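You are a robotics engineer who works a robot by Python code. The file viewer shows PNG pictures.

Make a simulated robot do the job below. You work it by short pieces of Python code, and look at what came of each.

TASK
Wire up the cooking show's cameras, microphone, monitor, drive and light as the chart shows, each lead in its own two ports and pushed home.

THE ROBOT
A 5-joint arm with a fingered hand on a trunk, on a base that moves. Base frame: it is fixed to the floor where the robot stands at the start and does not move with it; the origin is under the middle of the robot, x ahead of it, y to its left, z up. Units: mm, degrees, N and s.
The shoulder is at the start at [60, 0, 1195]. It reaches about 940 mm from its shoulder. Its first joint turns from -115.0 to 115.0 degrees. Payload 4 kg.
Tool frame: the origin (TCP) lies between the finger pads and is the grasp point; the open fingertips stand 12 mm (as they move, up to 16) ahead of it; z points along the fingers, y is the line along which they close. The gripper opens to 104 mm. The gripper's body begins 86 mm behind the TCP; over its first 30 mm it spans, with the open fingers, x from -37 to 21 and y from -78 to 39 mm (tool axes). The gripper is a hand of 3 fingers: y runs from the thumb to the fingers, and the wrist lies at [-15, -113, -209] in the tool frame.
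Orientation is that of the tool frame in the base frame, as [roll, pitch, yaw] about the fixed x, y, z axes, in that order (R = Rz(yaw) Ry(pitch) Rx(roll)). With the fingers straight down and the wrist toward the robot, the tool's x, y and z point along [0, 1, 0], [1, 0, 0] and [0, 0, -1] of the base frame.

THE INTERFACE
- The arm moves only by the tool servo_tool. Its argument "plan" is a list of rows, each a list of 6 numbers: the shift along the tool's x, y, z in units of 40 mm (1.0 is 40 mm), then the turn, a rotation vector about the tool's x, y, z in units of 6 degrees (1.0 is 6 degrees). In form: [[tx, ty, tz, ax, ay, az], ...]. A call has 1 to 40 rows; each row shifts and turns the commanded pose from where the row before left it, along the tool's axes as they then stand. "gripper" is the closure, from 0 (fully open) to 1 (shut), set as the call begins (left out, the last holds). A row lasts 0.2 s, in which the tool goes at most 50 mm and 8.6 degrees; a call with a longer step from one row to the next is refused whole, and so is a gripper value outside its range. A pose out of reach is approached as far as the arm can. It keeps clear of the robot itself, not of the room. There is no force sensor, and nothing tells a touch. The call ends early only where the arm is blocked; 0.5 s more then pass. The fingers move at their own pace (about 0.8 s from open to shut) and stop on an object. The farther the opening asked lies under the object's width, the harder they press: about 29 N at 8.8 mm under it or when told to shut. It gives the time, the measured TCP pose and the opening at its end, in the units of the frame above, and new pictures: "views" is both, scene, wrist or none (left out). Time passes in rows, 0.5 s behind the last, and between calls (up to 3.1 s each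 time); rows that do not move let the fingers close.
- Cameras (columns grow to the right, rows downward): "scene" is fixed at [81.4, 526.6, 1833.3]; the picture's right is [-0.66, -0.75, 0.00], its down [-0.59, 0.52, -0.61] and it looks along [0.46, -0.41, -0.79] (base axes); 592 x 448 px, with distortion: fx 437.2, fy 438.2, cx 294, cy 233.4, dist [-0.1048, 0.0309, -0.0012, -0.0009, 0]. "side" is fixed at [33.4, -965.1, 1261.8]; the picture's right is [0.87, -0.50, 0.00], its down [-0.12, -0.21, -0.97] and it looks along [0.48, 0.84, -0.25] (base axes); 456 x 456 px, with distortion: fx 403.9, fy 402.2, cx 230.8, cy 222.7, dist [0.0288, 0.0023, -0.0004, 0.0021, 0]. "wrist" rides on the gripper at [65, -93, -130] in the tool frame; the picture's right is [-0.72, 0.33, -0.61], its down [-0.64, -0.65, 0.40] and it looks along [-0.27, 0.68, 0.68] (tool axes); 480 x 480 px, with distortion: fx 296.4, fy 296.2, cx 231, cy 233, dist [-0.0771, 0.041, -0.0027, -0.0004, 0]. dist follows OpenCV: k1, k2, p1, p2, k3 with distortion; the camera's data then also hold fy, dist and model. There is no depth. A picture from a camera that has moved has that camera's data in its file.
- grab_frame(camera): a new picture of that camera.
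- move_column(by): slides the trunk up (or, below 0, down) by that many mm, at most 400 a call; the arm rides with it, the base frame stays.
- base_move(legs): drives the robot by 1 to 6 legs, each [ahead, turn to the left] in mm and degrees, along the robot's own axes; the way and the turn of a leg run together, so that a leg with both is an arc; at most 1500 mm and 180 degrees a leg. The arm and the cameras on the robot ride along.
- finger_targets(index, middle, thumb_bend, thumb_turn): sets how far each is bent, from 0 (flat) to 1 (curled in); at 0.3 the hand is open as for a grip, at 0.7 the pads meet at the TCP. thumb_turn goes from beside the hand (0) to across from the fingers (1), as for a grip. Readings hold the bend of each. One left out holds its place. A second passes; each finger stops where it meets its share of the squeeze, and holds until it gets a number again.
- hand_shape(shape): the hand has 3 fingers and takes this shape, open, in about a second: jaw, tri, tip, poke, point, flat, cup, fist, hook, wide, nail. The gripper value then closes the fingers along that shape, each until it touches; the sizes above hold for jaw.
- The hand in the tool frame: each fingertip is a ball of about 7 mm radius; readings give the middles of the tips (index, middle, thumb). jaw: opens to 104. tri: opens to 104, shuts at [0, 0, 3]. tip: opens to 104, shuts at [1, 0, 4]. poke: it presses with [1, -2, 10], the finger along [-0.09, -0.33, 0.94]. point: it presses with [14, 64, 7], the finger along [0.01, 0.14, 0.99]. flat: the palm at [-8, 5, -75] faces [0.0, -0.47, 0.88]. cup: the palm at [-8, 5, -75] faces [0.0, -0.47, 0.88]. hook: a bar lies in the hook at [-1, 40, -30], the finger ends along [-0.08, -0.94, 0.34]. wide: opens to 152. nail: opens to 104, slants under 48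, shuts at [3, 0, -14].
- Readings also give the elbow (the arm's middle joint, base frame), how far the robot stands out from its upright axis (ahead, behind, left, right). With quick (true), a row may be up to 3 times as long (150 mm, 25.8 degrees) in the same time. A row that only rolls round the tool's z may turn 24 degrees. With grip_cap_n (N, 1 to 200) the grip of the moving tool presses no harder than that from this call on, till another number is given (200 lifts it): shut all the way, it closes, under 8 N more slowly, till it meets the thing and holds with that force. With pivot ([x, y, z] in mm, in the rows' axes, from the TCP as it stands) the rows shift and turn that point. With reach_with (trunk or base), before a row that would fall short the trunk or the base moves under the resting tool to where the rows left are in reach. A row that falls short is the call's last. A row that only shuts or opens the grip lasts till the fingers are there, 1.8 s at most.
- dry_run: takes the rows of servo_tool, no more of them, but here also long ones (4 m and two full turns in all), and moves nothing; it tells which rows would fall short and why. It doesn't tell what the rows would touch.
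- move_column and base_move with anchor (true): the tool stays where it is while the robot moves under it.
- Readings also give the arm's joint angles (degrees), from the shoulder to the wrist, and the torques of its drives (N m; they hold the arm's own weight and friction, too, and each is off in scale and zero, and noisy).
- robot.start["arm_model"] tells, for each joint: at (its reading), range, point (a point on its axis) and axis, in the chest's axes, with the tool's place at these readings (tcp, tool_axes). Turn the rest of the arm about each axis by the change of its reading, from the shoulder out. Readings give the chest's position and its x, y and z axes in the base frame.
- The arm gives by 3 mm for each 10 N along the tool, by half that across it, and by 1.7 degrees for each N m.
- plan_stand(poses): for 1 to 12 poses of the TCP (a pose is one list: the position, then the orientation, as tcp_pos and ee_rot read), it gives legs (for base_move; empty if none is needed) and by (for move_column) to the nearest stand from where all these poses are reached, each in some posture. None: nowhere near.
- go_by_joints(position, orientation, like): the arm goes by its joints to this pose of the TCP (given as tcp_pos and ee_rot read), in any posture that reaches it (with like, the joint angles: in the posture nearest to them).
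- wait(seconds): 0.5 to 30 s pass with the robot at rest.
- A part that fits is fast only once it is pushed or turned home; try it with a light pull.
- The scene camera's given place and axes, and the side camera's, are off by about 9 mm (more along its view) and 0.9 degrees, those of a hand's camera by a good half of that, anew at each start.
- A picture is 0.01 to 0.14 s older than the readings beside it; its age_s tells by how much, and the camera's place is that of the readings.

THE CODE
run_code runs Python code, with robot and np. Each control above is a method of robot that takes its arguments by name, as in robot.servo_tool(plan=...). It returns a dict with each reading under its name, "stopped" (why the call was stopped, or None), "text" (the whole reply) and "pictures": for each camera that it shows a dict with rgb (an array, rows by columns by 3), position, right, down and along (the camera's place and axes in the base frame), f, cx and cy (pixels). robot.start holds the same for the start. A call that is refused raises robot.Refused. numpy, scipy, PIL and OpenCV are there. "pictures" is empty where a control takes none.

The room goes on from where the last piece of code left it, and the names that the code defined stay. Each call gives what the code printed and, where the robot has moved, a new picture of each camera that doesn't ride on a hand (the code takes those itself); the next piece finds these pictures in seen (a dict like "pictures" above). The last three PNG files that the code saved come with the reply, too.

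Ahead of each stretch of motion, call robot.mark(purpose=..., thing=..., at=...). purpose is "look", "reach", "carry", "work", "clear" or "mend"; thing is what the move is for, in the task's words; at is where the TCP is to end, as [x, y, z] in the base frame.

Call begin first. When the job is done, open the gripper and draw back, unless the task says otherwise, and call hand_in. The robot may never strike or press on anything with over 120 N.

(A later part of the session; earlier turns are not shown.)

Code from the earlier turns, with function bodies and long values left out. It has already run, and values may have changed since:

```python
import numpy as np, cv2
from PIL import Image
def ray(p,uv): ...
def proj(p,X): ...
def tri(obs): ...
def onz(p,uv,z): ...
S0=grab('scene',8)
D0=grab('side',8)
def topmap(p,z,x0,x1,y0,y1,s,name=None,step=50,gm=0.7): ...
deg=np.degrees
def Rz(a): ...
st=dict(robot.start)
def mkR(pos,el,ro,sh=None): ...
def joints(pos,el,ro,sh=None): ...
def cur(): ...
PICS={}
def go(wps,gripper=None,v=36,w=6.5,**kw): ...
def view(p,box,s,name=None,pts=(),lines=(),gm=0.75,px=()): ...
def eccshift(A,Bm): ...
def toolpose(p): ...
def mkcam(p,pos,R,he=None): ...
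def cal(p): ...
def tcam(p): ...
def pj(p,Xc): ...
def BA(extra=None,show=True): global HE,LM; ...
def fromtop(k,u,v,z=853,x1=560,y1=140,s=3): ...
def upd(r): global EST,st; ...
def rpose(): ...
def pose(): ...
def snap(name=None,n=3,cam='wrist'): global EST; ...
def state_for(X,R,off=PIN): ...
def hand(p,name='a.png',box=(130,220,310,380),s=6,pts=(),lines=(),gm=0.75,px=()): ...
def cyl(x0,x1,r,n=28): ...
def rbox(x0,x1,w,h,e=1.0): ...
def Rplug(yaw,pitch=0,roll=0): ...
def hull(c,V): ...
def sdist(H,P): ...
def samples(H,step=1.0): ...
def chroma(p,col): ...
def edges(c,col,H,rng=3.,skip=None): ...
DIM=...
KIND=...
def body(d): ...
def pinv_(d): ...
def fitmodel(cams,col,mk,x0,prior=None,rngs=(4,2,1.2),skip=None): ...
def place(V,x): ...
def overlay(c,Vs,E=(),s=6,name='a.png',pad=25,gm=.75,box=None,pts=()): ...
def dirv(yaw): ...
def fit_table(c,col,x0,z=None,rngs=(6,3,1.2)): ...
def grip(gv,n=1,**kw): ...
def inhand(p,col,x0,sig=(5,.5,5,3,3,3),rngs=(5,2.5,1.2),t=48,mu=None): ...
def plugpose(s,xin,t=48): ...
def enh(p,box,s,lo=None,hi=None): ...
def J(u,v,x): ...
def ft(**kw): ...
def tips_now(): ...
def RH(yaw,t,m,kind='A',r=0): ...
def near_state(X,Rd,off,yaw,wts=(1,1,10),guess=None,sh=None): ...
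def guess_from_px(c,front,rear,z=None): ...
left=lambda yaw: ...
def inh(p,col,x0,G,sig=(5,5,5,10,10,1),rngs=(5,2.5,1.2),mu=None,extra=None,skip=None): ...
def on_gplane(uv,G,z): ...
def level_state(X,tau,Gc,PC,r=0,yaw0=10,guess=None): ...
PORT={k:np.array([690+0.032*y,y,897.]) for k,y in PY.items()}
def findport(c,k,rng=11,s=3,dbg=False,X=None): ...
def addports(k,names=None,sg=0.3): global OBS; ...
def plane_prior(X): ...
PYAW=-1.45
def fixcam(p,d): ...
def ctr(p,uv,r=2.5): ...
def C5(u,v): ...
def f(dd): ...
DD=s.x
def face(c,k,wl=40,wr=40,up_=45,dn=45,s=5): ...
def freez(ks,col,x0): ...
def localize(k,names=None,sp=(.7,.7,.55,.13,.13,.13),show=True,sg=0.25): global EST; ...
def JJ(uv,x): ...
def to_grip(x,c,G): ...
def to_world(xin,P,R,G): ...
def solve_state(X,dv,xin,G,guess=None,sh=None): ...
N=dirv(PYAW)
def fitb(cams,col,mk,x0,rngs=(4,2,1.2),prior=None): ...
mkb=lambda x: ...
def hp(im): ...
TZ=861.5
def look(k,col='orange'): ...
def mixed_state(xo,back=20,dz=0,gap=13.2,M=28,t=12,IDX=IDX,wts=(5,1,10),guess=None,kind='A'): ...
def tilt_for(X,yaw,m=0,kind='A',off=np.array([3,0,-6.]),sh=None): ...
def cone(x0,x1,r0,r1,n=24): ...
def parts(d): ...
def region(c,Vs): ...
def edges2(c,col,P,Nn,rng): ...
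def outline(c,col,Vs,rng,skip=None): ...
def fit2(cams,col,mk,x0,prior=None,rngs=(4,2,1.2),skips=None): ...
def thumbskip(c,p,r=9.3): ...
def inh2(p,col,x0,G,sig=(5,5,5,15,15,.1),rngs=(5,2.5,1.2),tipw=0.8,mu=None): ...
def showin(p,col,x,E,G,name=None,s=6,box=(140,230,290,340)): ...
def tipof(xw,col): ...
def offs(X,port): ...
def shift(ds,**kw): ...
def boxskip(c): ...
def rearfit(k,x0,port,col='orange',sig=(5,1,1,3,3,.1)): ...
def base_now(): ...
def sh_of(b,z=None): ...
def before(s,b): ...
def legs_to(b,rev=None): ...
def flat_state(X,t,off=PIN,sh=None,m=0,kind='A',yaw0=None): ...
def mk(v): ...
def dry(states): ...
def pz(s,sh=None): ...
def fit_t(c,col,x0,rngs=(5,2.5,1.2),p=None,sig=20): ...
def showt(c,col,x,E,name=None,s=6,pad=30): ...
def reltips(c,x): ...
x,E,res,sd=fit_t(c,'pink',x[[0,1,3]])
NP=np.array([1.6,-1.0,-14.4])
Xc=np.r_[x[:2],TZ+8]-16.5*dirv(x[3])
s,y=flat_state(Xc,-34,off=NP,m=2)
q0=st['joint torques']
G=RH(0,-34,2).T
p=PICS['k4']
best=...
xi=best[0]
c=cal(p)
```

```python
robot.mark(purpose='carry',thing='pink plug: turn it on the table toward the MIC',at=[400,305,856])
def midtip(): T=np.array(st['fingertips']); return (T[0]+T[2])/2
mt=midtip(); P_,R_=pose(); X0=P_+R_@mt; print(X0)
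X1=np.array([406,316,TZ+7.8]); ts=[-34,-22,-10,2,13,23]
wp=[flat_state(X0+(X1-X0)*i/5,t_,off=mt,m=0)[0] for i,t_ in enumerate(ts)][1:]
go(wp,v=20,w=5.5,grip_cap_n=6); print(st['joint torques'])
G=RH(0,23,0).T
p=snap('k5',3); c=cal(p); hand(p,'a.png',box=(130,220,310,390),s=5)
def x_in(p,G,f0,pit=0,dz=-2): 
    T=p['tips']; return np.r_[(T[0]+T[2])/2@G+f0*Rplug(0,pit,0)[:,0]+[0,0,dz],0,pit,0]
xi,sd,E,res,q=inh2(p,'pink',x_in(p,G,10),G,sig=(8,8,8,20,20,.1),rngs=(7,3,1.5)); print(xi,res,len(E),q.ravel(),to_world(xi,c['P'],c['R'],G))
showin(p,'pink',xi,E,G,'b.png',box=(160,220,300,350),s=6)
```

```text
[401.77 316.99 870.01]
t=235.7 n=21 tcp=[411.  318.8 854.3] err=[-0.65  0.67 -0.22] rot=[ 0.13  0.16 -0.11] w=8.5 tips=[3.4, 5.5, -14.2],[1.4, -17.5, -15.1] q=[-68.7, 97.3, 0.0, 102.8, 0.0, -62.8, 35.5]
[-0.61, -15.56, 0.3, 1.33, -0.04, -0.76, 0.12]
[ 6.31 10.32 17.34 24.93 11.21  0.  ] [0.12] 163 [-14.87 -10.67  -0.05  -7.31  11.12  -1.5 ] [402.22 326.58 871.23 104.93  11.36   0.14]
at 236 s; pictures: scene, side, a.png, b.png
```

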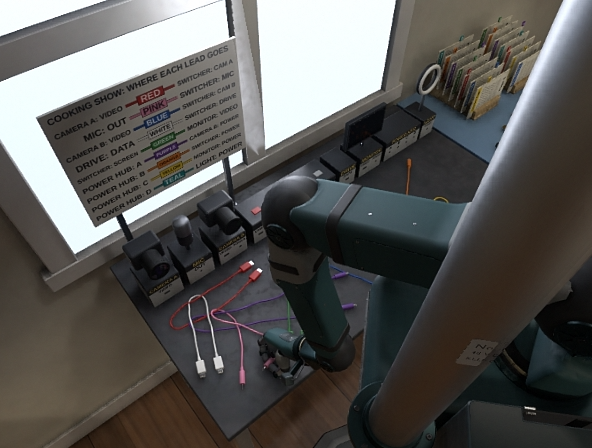

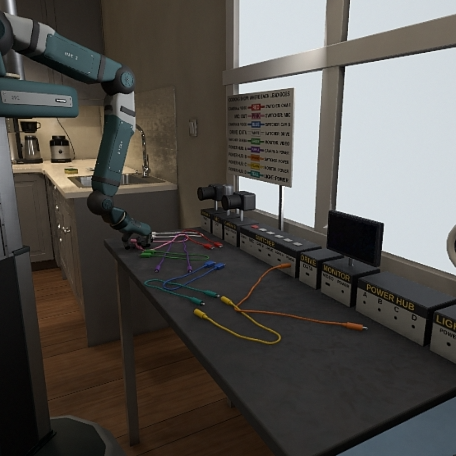

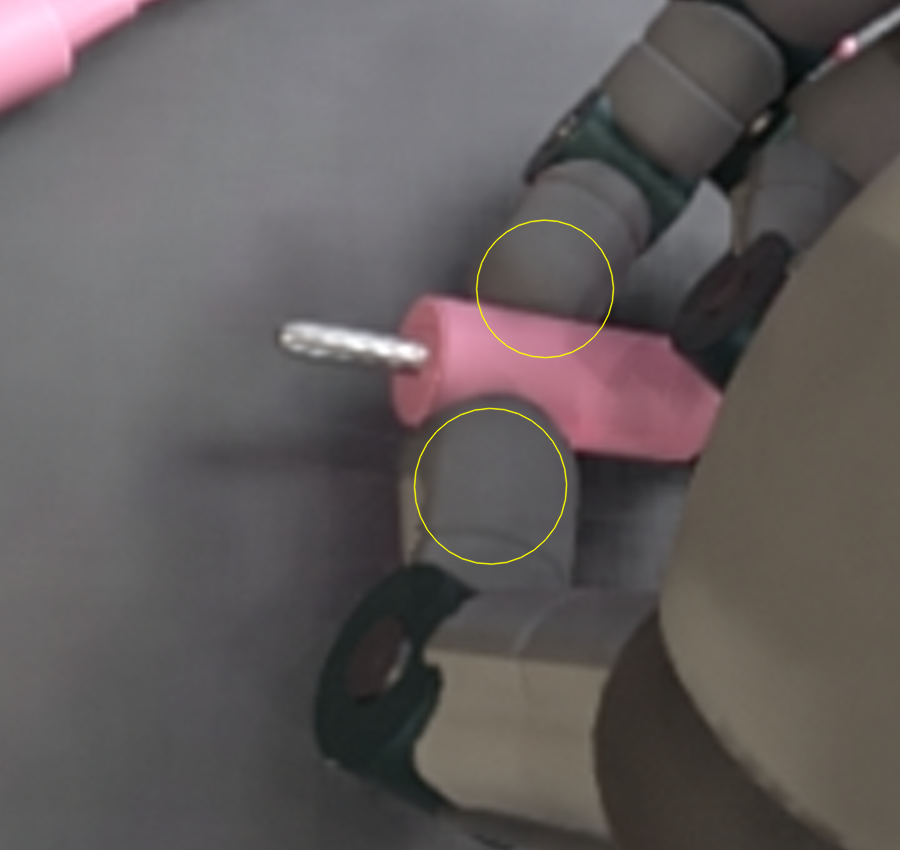

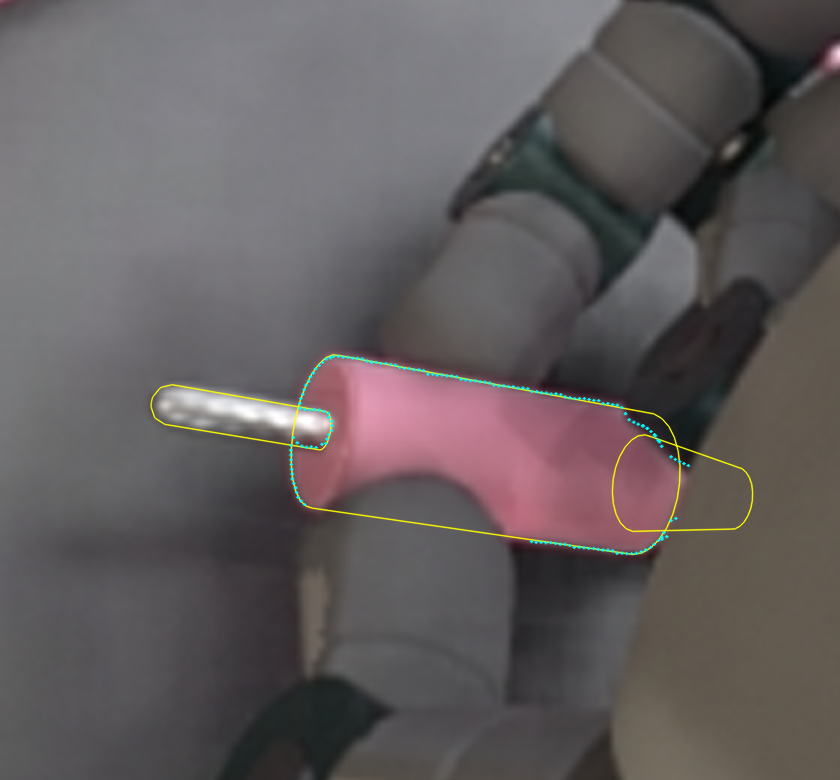

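```python
d=-7.5*dirv(105)
shift([d*.3,d*.8,d+[0,0,-1.5],d+[0,0,-3]],gripper=0.83,grip_cap_n=200); print(st['joint torques'])
p=snap('k6',2); c=cal(p); x,E,res,sd=fit_t(c,'pink',[402,326.6,108]); print(x,res); print(reltips(c,x)); showt(c,'pink',x,E,'a.png',pad=45,s=5)
```

```text
t=240.5 n=4 tcp=[412.3 312.7 852.8] err=[-0.88  1.33  1.95] rot=[ 0.14 -0.02  0.06] w=18.6 tips=[2.8, 11.0, -14.1],[2.8, -22.5, -15.4] q=[-67.7, 97.5, 0.0, 102.7, 0.0, -62.7, 35.6]
[-0.14, -15.06, 0.2, 0.94, -0.01, -0.1, -0.01]
[399.99 318.88 867.4  125.03   0.     0.  ] [0.17]
[[-22.97 -12.24  -0.4 ]
 [  0.79  11.38   0.91]]
at 241 s; pictures: scene, side, a.png
```

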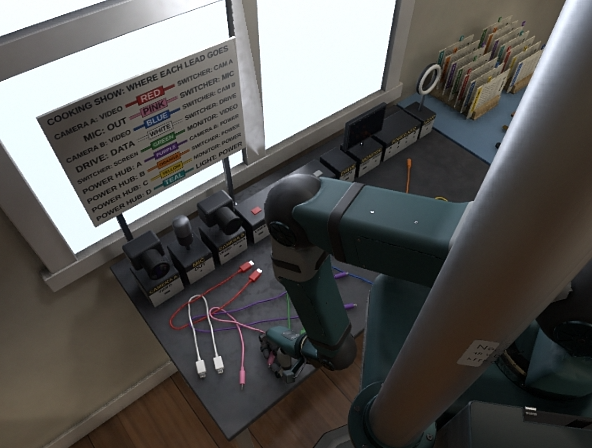

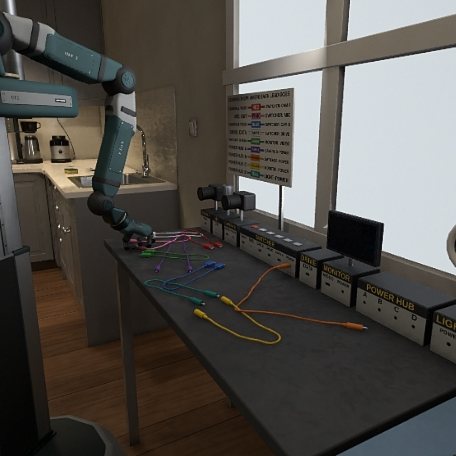

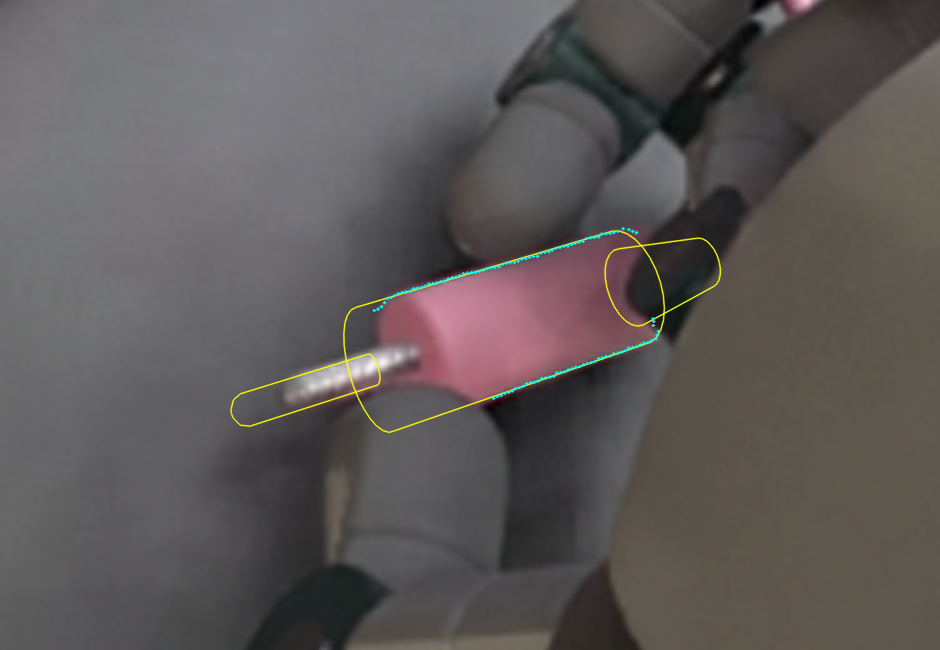

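```python
robot.mark(purpose='mend',thing='pink plug: grip it further back',at=[412,300,858])
x,E,res,sd=fit_t(c,'pink',[402.6,315.2,125],rngs=(2.5,1.5)); print(x,res)
mt=midtip(); P_,R_=pose(); X0=P_+R_@mt
X1=np.r_[x[:2],TZ+9.5]-18*dirv(130)+4*left(130); NP=np.array([2.2,-2.5,-14.5])
wp=[flat_state(X0*(1-a)+X1*a+[0,0,2.5*(a<1)],t_,off=mt*(1-a)+NP*a)[0] for a,t_ in ((.25,16),(.6,2),(1,-14))]
go(wp,gripper=0.76,v=20,w=6)
p=snap('k7',3); c=cal(p); hand(p,'a.png',box=(130,220,310,390),s=5)
```

```text
[402.37 315.65 867.4  124.59   0.     0.  ] [0.17]
t=243.7 n=14 tcp=[416.2 296.8 856.2] err=[-0.05  0.53 -1.26] rot=[ 0.04 -0.22  0.08] w=25.3 tips=[1.6, 18.5, -14.3],[2.1, -20.8, -15.2] q=[-70.0, 93.1, 0.0, 104.1, 0.0, -56.7, -22.6]
at 244 s; pictures: scene, side, a.png
```

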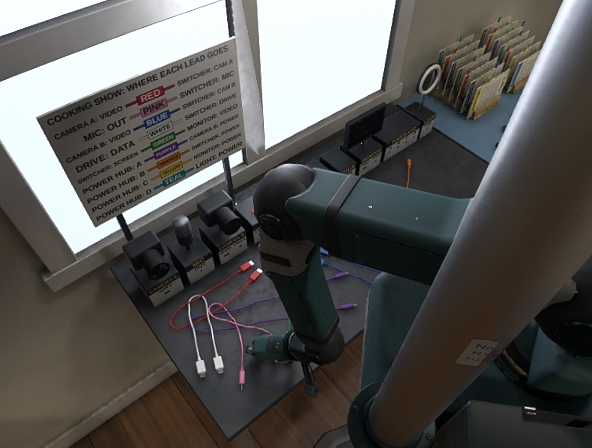

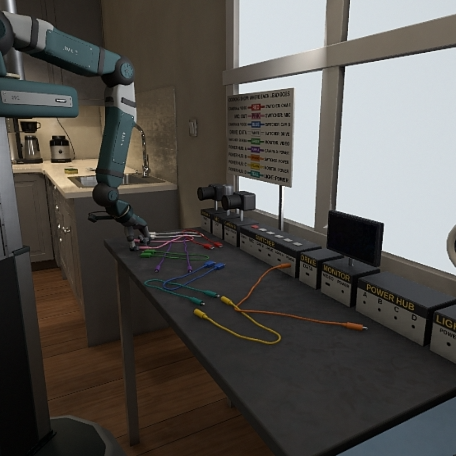

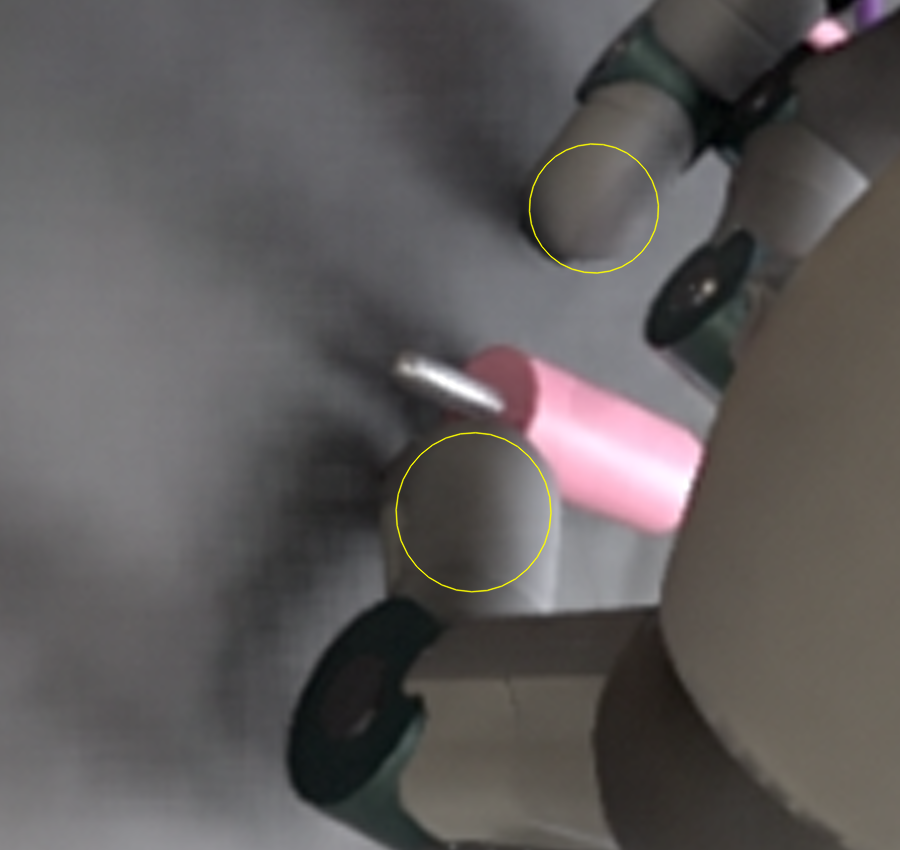

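```python
f=onz(c,(130+495/5,220+400/5),TZ+6); r_=onz(c,(130+680/5,220+480/5),TZ+6); x0=[f[0],f[1],deg(np.arctan2(*(f-r_)[[1,0]]))]; print(x0)
x,E,res,sd=fit_t(c,'pink',x0,rngs=(4,2.5,1.5)); print(x,res); print(reltips(c,x)); showt(c,'pink',x,E,'a.png',pad=45,s=5)
sc=snap(None,3,'scene'); topmap(sc,TZ+3,320,700,150,490,2.6,'b.png')
```

```text
[np.float64(406.50543772916075), np.float64(295.3556020316336), np.float64(148.65696576367588)]
[405.35 295.35 867.4  149.08   0.     0.  ] [0.15]
[[-11.43 -24.85   2.26]
 [  4.1   11.26   2.88]]
at 244 s; pictures: a.png, b.png
```

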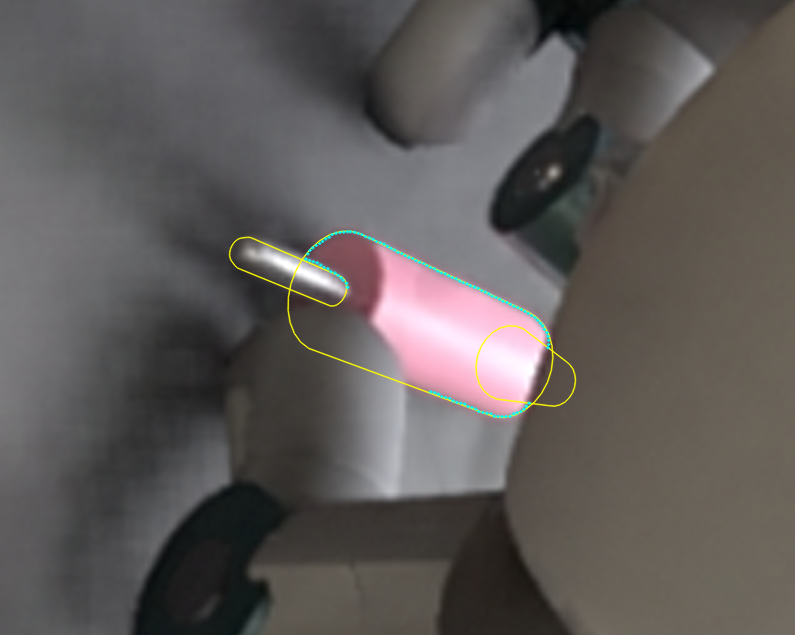

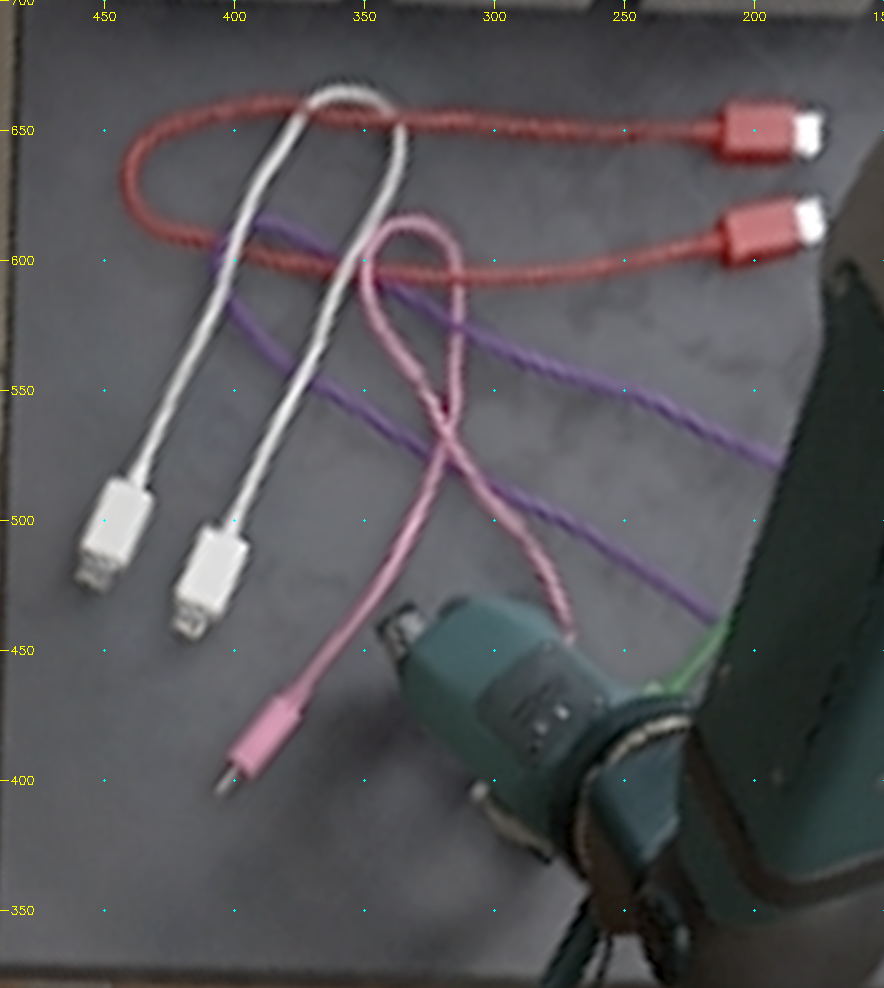

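```python
X1=np.r_[x[:2],TZ+19]-19*dirv(x[3])
s,y=flat_state(X1,-19,off=NP); print(y)
s0=cur(); go([s0+[0,0,8,0,0]+.15*(s-s0),s],v=12)
p=snap('k8',2); c=cal(p); x,E,res,sd=fit_t(c,'pink',x[[0,1,3]]+[0,0,3]); print(x,res); print(reltips(c,x)); showt(c,'pink',x,E,'a.png',pad=75,s=4)
```

```text
130.5477228735265
t=245.2 n=6 tcp=[427.3 281.9 866.9] err=[-0.67 -0.15 -0.61] rot=[ 0.08  0.06 -0.15] w=25.3 tips=[1.6, 18.5, -14.3],[2.1, -20.8, -15.2] q=[-68.2, 91.8, 0.0, 105.5, 0.0, -58.1, -29.5]
[400.69 293.08 867.4  153.16   0.     0.  ] [0.3]
[[-30.75 -21.25  12.21]
 [-14.83  14.69  12.91]]
at 245 s; pictures: scene, side, a.png
```

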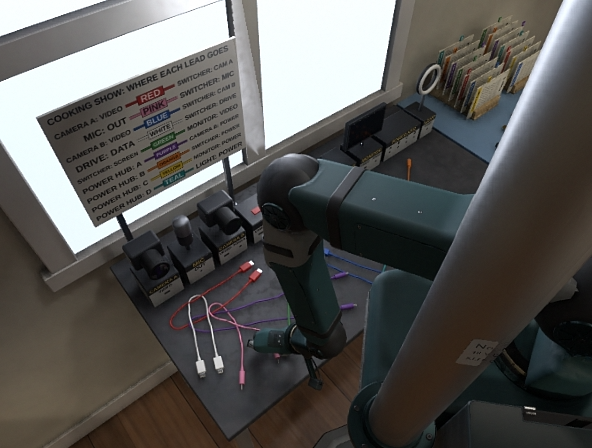

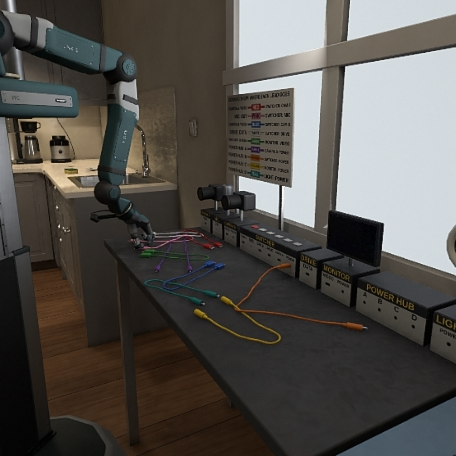

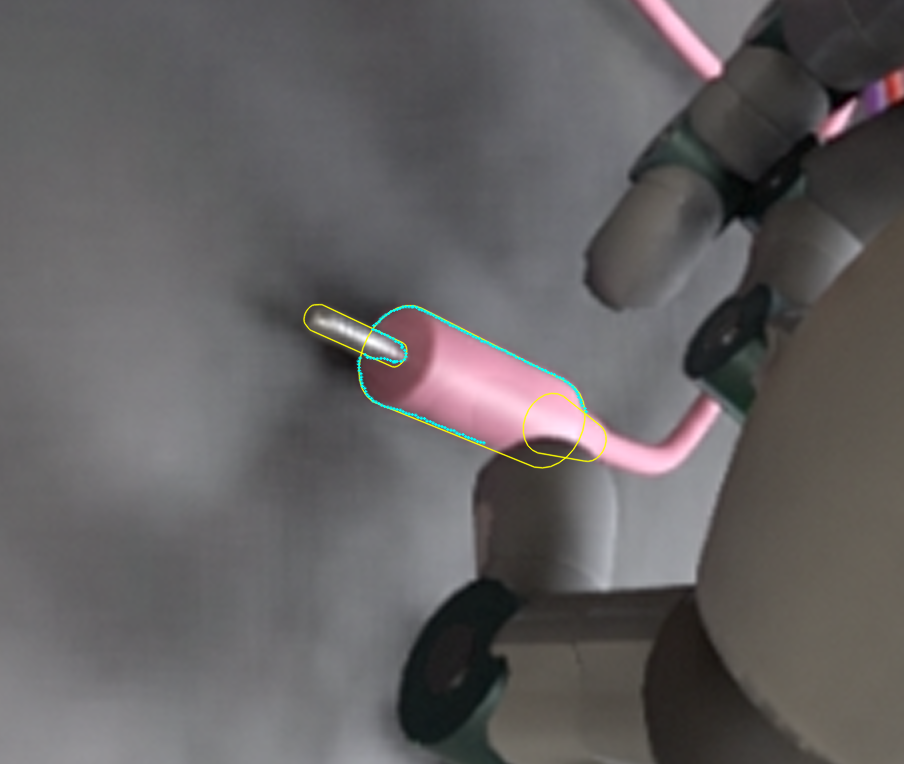

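```python
mt=midtip(); X1=np.r_[x[:2],TZ+7]-20*dirv(x[3])-1.0*left(x[3])
s,y=flat_state(X1,-21,off=mt); print(y)
q0=st['joint torques']
go([s+[0,0,5,0,0],s],v=8); print(q0,st['joint torques'])
grip(1.0,3,grip_cap_n=8)
G=RH(0,-21,0).T
p=snap('k9',2); c=cal(p)
def track(p,col,G,f0s=(18,),pits=(0,),yaws=(0,),dz=-2):
    best=None
    for f0 in f0s:
      for pit in pits:
        for yw in yaws:
            T=p['tips']; x0=np.r_[(T[0]+T[2])/2@G+f0*Rplug(yw,pit,0)[:,0]+[0,0,dz],yw,pit,0]
            try: r_=inh2(p,col,x0,G,sig=(8,8,8,20,20,.1),rngs=(6,3,1.5))
            except Exception as e: continue
            sc_=len(r_[2])/(r_[3][0]+.15)
            if best is None or sc_>best[0]: best=(sc_,r_)
    xi,sd,E,res,q=best[1]; c=cal(p); xw=to_world(xi,c['P'],c['R'],G)
    print('in hand',xi,res,len(E),'tips',q.ravel(),'\nworld',xw); return xi,xw,E,q
xi,xw,E,q=track(p,'pink',G,(14,19),(0,),(0,10)); showin(p,'pink',xi,E,G,'a.png',box=(160,220,300,350),s=6)
```

```text
132.83780987000245
t=246.5 n=5 tcp=[426.1 281.4 856.2] err=[1.5  0.82 0.81] rot=[-0.06  0.07  0.03] w=25.3 tips=[1.6, 18.5, -14.3],[2.1, -20.8, -15.2] q=[-68.5, 94.1, 0.0, 103.7, 0.0, -59.6, -32.5]
[0.17, -17.37, 0.34, 0.7, -0.04, -0.6, 0.08] [-0.35, -16.76, 0.25, 1.13, 0.0, -0.61, 0.12]
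t=248.2 tcp=[425.8, 281.5, 856.4] w=7.7 tips=[[3.0, 10.4, -13.9], [-8.2, -4.0, -53.9], [3.2, -12.7, -15.1]] bend=[0.75, 0.98, 0.5, 1.0] tq=[-0.29, -16.85, 0.32, 0.77, 0.0, -0.53, 0.11]
in hand [25.57  2.67  9.7   3.55 -0.63 -0.  ] [0.08] 138 tips [-18.59 -11.94   2.   -16.55  11.07   3.07] 
world [406.47 298.05 865.81 136.46  -0.62   0.05]
at 248 s; pictures: scene, side, a.png
```

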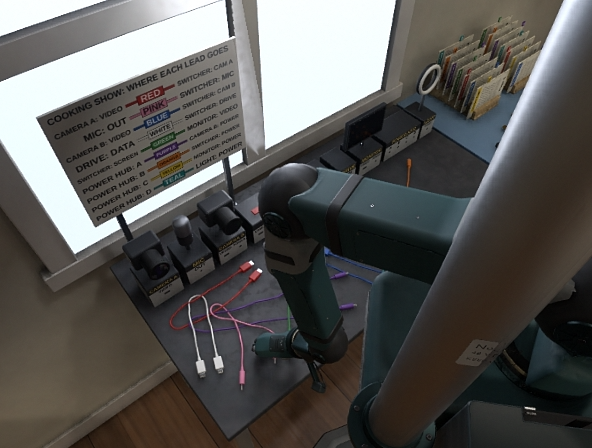

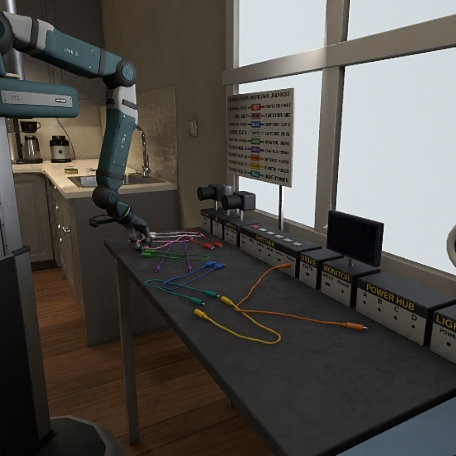

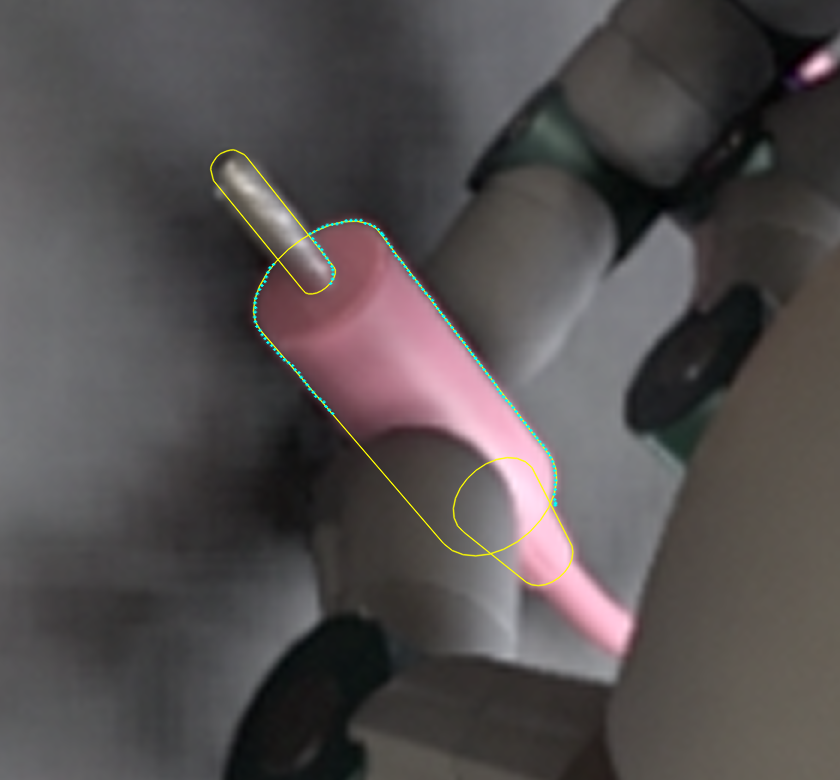

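```python
c1=cal(PICS['k1']); Dn=fixcam(D0,DD)
a=view(c1,(300,340,420,480),6,None,gm=.8); u=proj(S0,[740,310,1000]); b=view(S0,(u[0]-70,u[1]-50,u[0]+70,u[1]+70),7,None,gm=.7); print(u)
Image.fromarray(np.hstack([a,b])).save('a.png')
u2=proj(Dn,[740,310,1000]); view(Dn,(u2[0]-35,u2[1]-25,u2[0]+35,u2[1]+45),13,'b.png',gm=.6); print(u2)
for k in ('k1','k2'):
    cc=cal(PICS[k]); print(k,[(n,findport(cc,n,rng=14)) for n in ('CAMB_V','CAMB_P')])
```

```text
[180.87 236.88]
[224.9  198.42]
k1 [('CAMB_V', None), ('CAMB_P', (array([251.85, 465.08]), array([695.63, 173.66, 892.04]), (np.float64(37.11111111111111), np.float64(6.666666666666667), np.float64(6.666666666666667))))]
k2 [('CAMB_V', None), ('CAMB_P', (array([332.93, 448.46]), array([695.65, 174.32, 892.54]), (np.float64(35.0), np.float64(6.666666666666667), np.float64(6.333333333333333))))]
at 248 s; pictures: a.png, b.png
```

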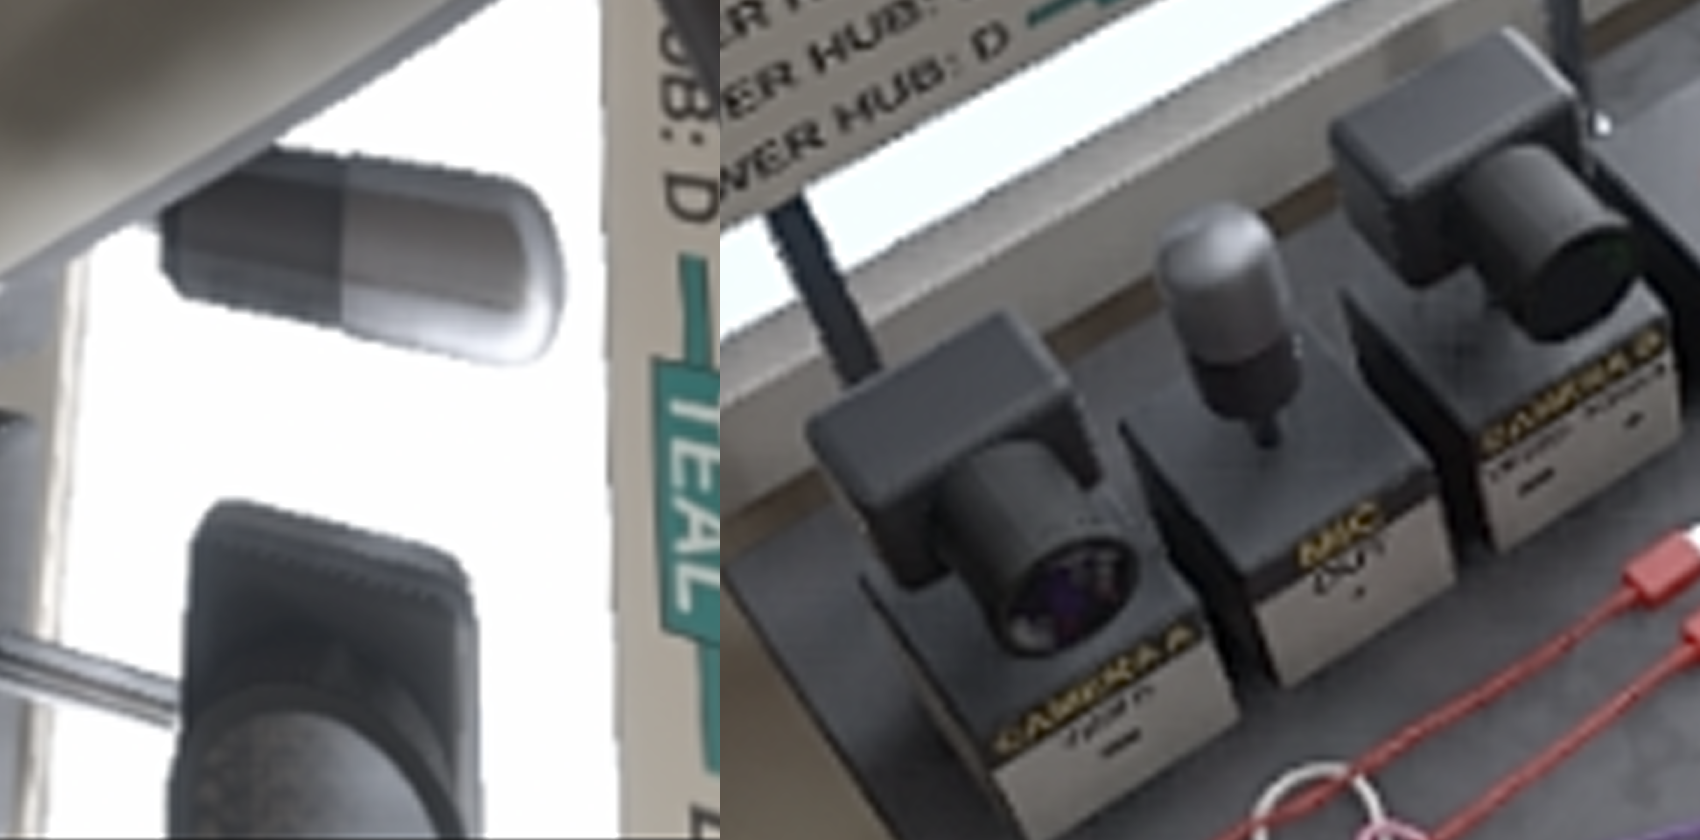

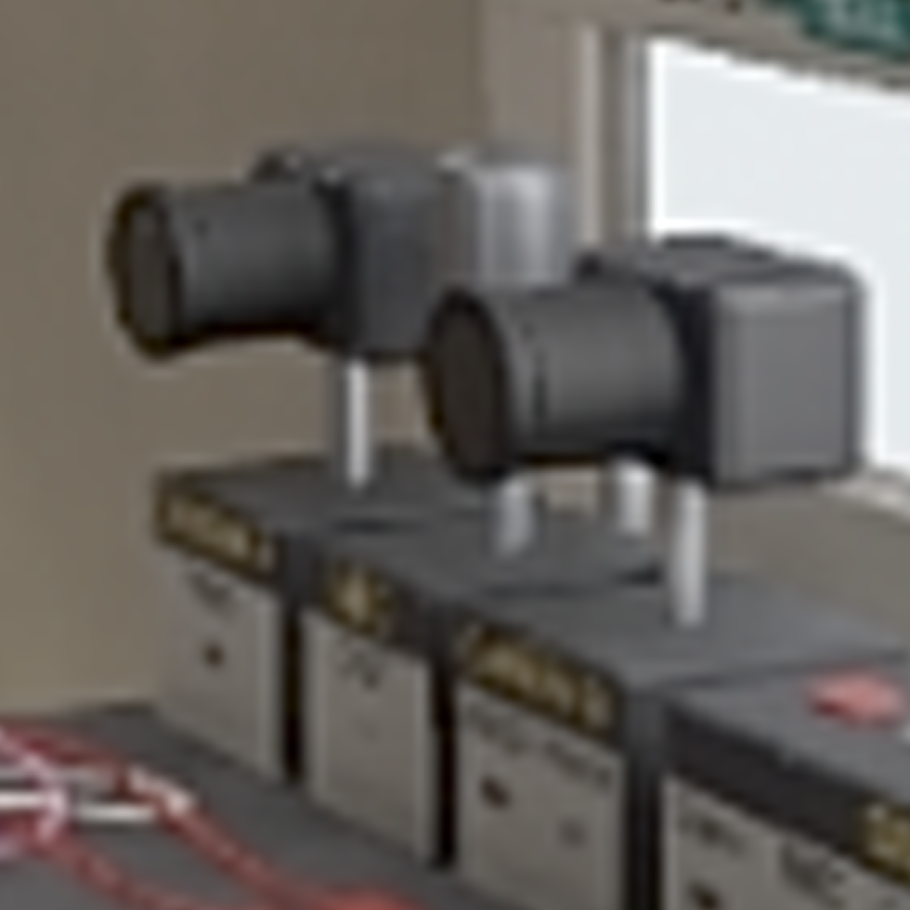

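```python
print('mic top',tri([(c1,(300+560/6,340+275/6)),(Dn,(int(u2[0]-35)+510/13,int(u2[1]-25)+158/13))]))
def onface(c,uv):
    o,d=ray(c,uv); return o+d*((PORT['SW_A']-o)@N)/(d@N)
x0_,y0_=int(u2[0]-35),int(u2[1]-25)
for n,px in (('CAMA',(212,655)),('MIC',(368,730)),('CAMB_V',(494,792)),('CAMB_P',(573,831))): print('side',n,onface(Dn,(x0_+(px[0]+.5)/13-.5,y0_+(px[1]+.5)/13-.5)))
# scene camera: fit its pose on the known ports
ob={}
for n in ['SW_A','SW_B','SW_DRIVE','SW_SCREEN','DRIVE','MON_V']:
    uv=proj(S0,PORT[n]); 
    im=S0['f32'].mean(2); i,j=int(round(uv[0])),int(round(uv[1])); w=im[j-5:j+6,i-5:i+6]; print(n,uv)
x0_,y0_=int(u[0]-70),int(u[1]-50)
for n,px in (('CAMA',(1121-720,744)),('MIC',(1357-720,594)),('CAMB_V',(1535-720,485)),('CAMB_P',(1633-720,421))): print('scene',n,onface(S0,(x0_+(px[0]+.5)/7-.5,y0_+(px[1]+.5)/7-.5)))
for k,px in (('k1',(618/2.4,1022/2.4)),('k2',(60+824/3,120+871/3))): print(k,'CAMB_V',onface(cal(PICS[k]),np.array(px)-.3))
```

```text
mic top (array([ 745.18,  295.27, 1052.7 ]), [np.float64(2.142849704007898), np.float64(2.1428497040080154)])
side CAMA [701.14 399.52 892.83]
side MIC [698.51 295.84 893.67]
side CAMB_V [696.6  220.36 893.89]
side CAMB_P [695.49 176.32 893.98]
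SW_A [260.74 231.92]
SW_B [288.9  213.91]
SW_DRIVE [302.32 205.33]
SW_SCREEN [315.29 197.05]
DRIVE [345.96 177.48]
MON_V [363.17 166.5 ]
scene CAMA [701.21 402.37 892.75]
scene MIC [698.68 302.43 892.36]
scene CAMB_V [696.68 223.35 889.73]
scene CAMB_P [695.52 177.75 890.58]
k1 CAMB_V [696.56 218.66 892.2 ]
k2 CAMB_V [696.56 218.79 893.15]
at 248 s; pictures: none, as the robot has not moved
```

```python
for n,y_ in (('CAMB_P',174.6),('CAMB_V',219.6),('MIC',297),('CAMA',400)): PORT[n]=PORT['SW_A']+left(PYAW)*(y_-PORT['SW_A'][1])/left(PYAW)[1]
robot.mark(purpose='carry',thing='pink plug to the MIC port',at=[660,297,882])
def turn_wps(t0,t1,Xr0,Xr1,lever,off,n=5,zs=None,sh=None):
    out=[]
    for i in range(1,n+1):
        a=i/n; t_=t0+(t1-t0)*a; Xr=Xr0+(Xr1-Xr0)*a; X=Xr.copy()
        for it in range(3): s_,y=flat_state(X,t_,off=off,sh=sh); X=Xr+lever*dirv(y)
        out.append(flat_state(X,t_,off=off,sh=sh)[0])
    return out,y
mt=midtip(); P_,R_=pose(); X0=P_+R_@mt; Xr=X0-12*dirv(133); print(X0)
wp,y=turn_wps(-21,24,Xr,Xr+[2,10,-0.8],12,mt,4); print(y)
go(wp,v=20,w=6,grip_cap_n=5); print(st['joint torques'])
G=RH(0,24,0).T
p=snap('k10',2); xi,xw,E,q=track(p,'pink',G,(18,),(0,15),(0,12),dz=0); showin(p,'pink',xi,E,G,'a.png',box=(160,220,300,350),s=6)
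```

```text
[419.49 286.29 868.54]
75.90019296096892
t=251.9 n=16 tcp=[434.2 301.8 853.6] err=[-0.26 -0.04  0.37] rot=[0.02 0.09 0.14] w=7.1 tips=[3.2, 8.5, -13.6],[2.2, -12.6, -15.0] q=[-65.3, 97.2, 0.0, 100.7, 0.0, -61.2, 36.5]
[-0.41, -15.28, 0.24, 0.33, -0.02, -0.38, 0.07]
in hand [14.84  4.76 13.37 10.81  1.9  -0.  ] [0.14] 170 tips [-19.61  -9.75   1.01 -17.08  11.25   1.8 ] 
world [433.12 317.35 867.11  86.8    1.88  -0.01]
at 252 s; pictures: scene, side, a.png
```

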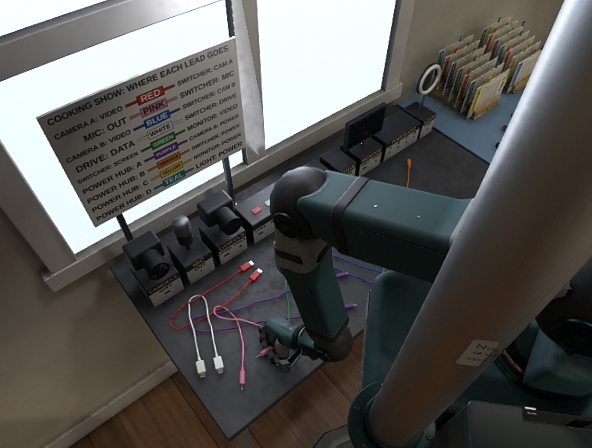

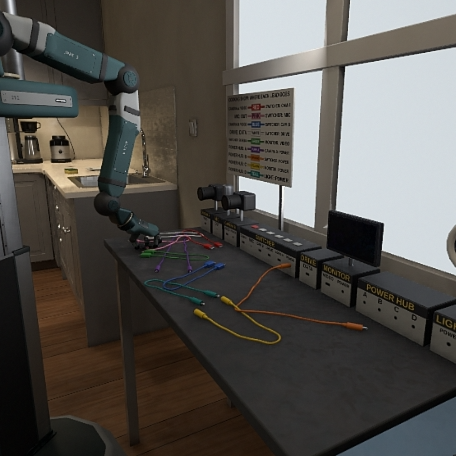

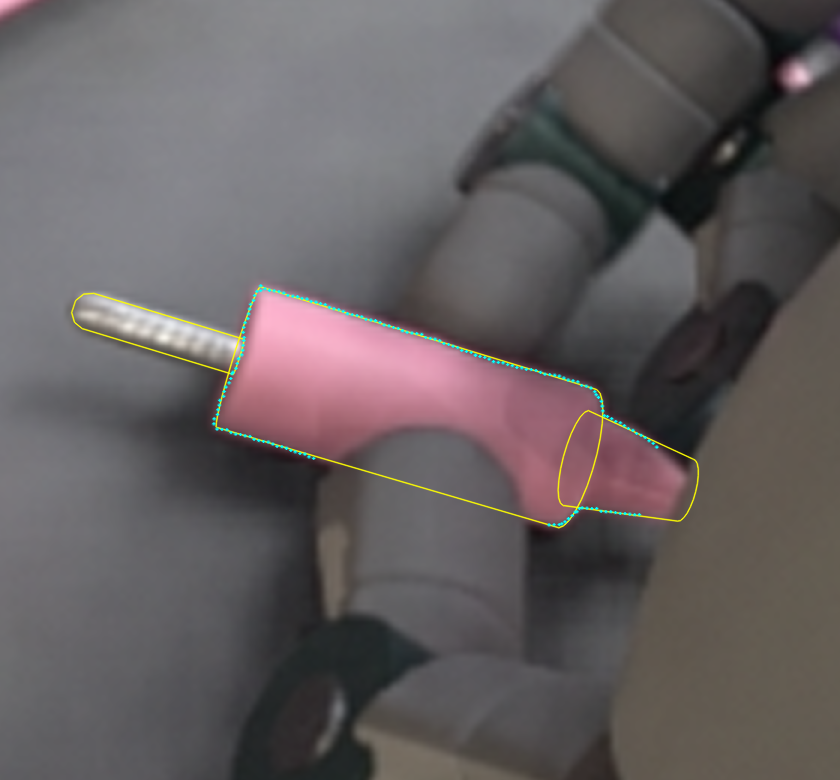

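```python
def ins_state(port,gap,xi,G,guess=None,dz=0): 
    return solve_state(PORT[port]-N*gap+[0,0,dz],N,xi,G,guess=np.r_[PORT[port]-N*(gap+15),75,95] if guess is None else guess)
def clear_report(s,port):
    R=mkR(s[:3],s[3],s[4]); 
    for nm,pt in (('cam',[68,-90,-130]),('thumbIP',[4,-38,-18]),('idxPIP',[5,42,-33]),('midPIP',[-10,27,-24]),('thenar',[14,-35,-62])):
        print(nm,offs(s[:3]+R@np.array(pt,float),port).round(0),end='; ')
    print()
xi2=xi+[0,0,.8,0,3,0]
se=ins_state('MIC',-6,xi2,G); print(se,joints(se[:3],se[3],se[4])); clear_report(ins_state('MIC',0,xi2,G),'MIC')
s=ins_state('MIC',48,xi2,G,dz=5); print(s,joints(s[:3],s[3],s[4]))
```

```text
[688.1  304.59 882.29  81.6  121.78] [-61.05 104.59  32.69  34.32 121.78 686.92]
cam [ 22. -27. 154.]; thumbIP [-12.  23.  28.]; idxPIP [-30. -44. -13.]; midPIP [-39. -23. -12.]; thenar [-17.  -8.  60.]; 
[634.12 305.98 887.32  81.56 122.88] [-62.14  92.95  59.51  19.11 122.88 639.54]
at 252 s; pictures: none, as the robot has not moved
```

```python
grip(1.0,6,grip_cap_n=22)
s0=cur(); xi2=xi+[0,-1,0.5,-4,2,0]; s=ins_state('MIC',48,xi2,G,dz=5)
go([s0+[0,0,14,0,0],s0*.62+s*.38+[-10,0,32,0,0],s+[-25,0,8,0,0],s],v=30,w=6.5,grip_cap_n=5)
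p=snap('k11',3); c=cal(p); xi,xw,E,q=track(p,'pink',G,(18,),(3,),(6,),dz=-1)
print([(n,findport(c,n,rng=14)) for n in ('CAMA','MIC','CAMB_V','CAMB_P')])
hand(p,'a.png',box=(0,0,480,480),s=2.2); showin(p,'pink',xi,E,G,'b.png',box=(130,200,300,350),s=5)
```

```text
t=253.8 tcp=[434.5, 301.8, 853.6] w=5.2 tips=[[4.3, 8.3, -14.3], [-9.3, -1.8, -59.1], [2.7, -12.1, -15.1]] bend=[0.75, 1.0, 0.5, 1.0] tq=[-0.28, -14.91, 0.1, 0.68, -0.02, -0.28, 0.03]
t=258.5 n=20 tcp=[633.5 305.  886.4] err=[-1.16 -0.92 -0.86] rot=[ 0.1   0.2  -0.23] w=5.3 tips=[2.6, 8.6, -13.0],[3.2, -13.0, -14.9] q=[-62.0, 92.2, 0.0, 62.9, 0.0, 13.2, 120.8]
in hand [15.43  2.33 10.34  1.31 -2.23 -0.  ] [0.14] 147 tips [-18.68 -10.51   1.86 -18.48  11.09   3.85] 
world [649.51 299.   894.16  -1.52  -8.42  43.1 ]
[('CAMA', (array([ 36.49, 423.62]), array([701.13, 399.16, 891.4 ]), (np.float64(89.0), np.float64(15.666666666666666), np.float64(5.666666666666667)))), ('MIC', (array([108.1 , 240.27]), array([698.54, 297.09, 892.21]), (np.float64(17.444444444444446), np.float64(4.333333333333333), np.float64(4.333333333333333)))), ('CAMB_V', (array([167.55,  94.8 ]), array([696.56, 218.51, 892.9 ]), (np.float64(88.77777777777777), np.float64(15.333333333333334), np.float64(6.0)))), ('CAMB_P', (array([200.93,  15.92]), array([695.44, 174.55, 893.17]), (np.float64(31.222222222222225), np.float64(6.333333333333333), np.float64(6.333333333333333))))]
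at 259 s; pictures: scene, side, a.png, b.png
```

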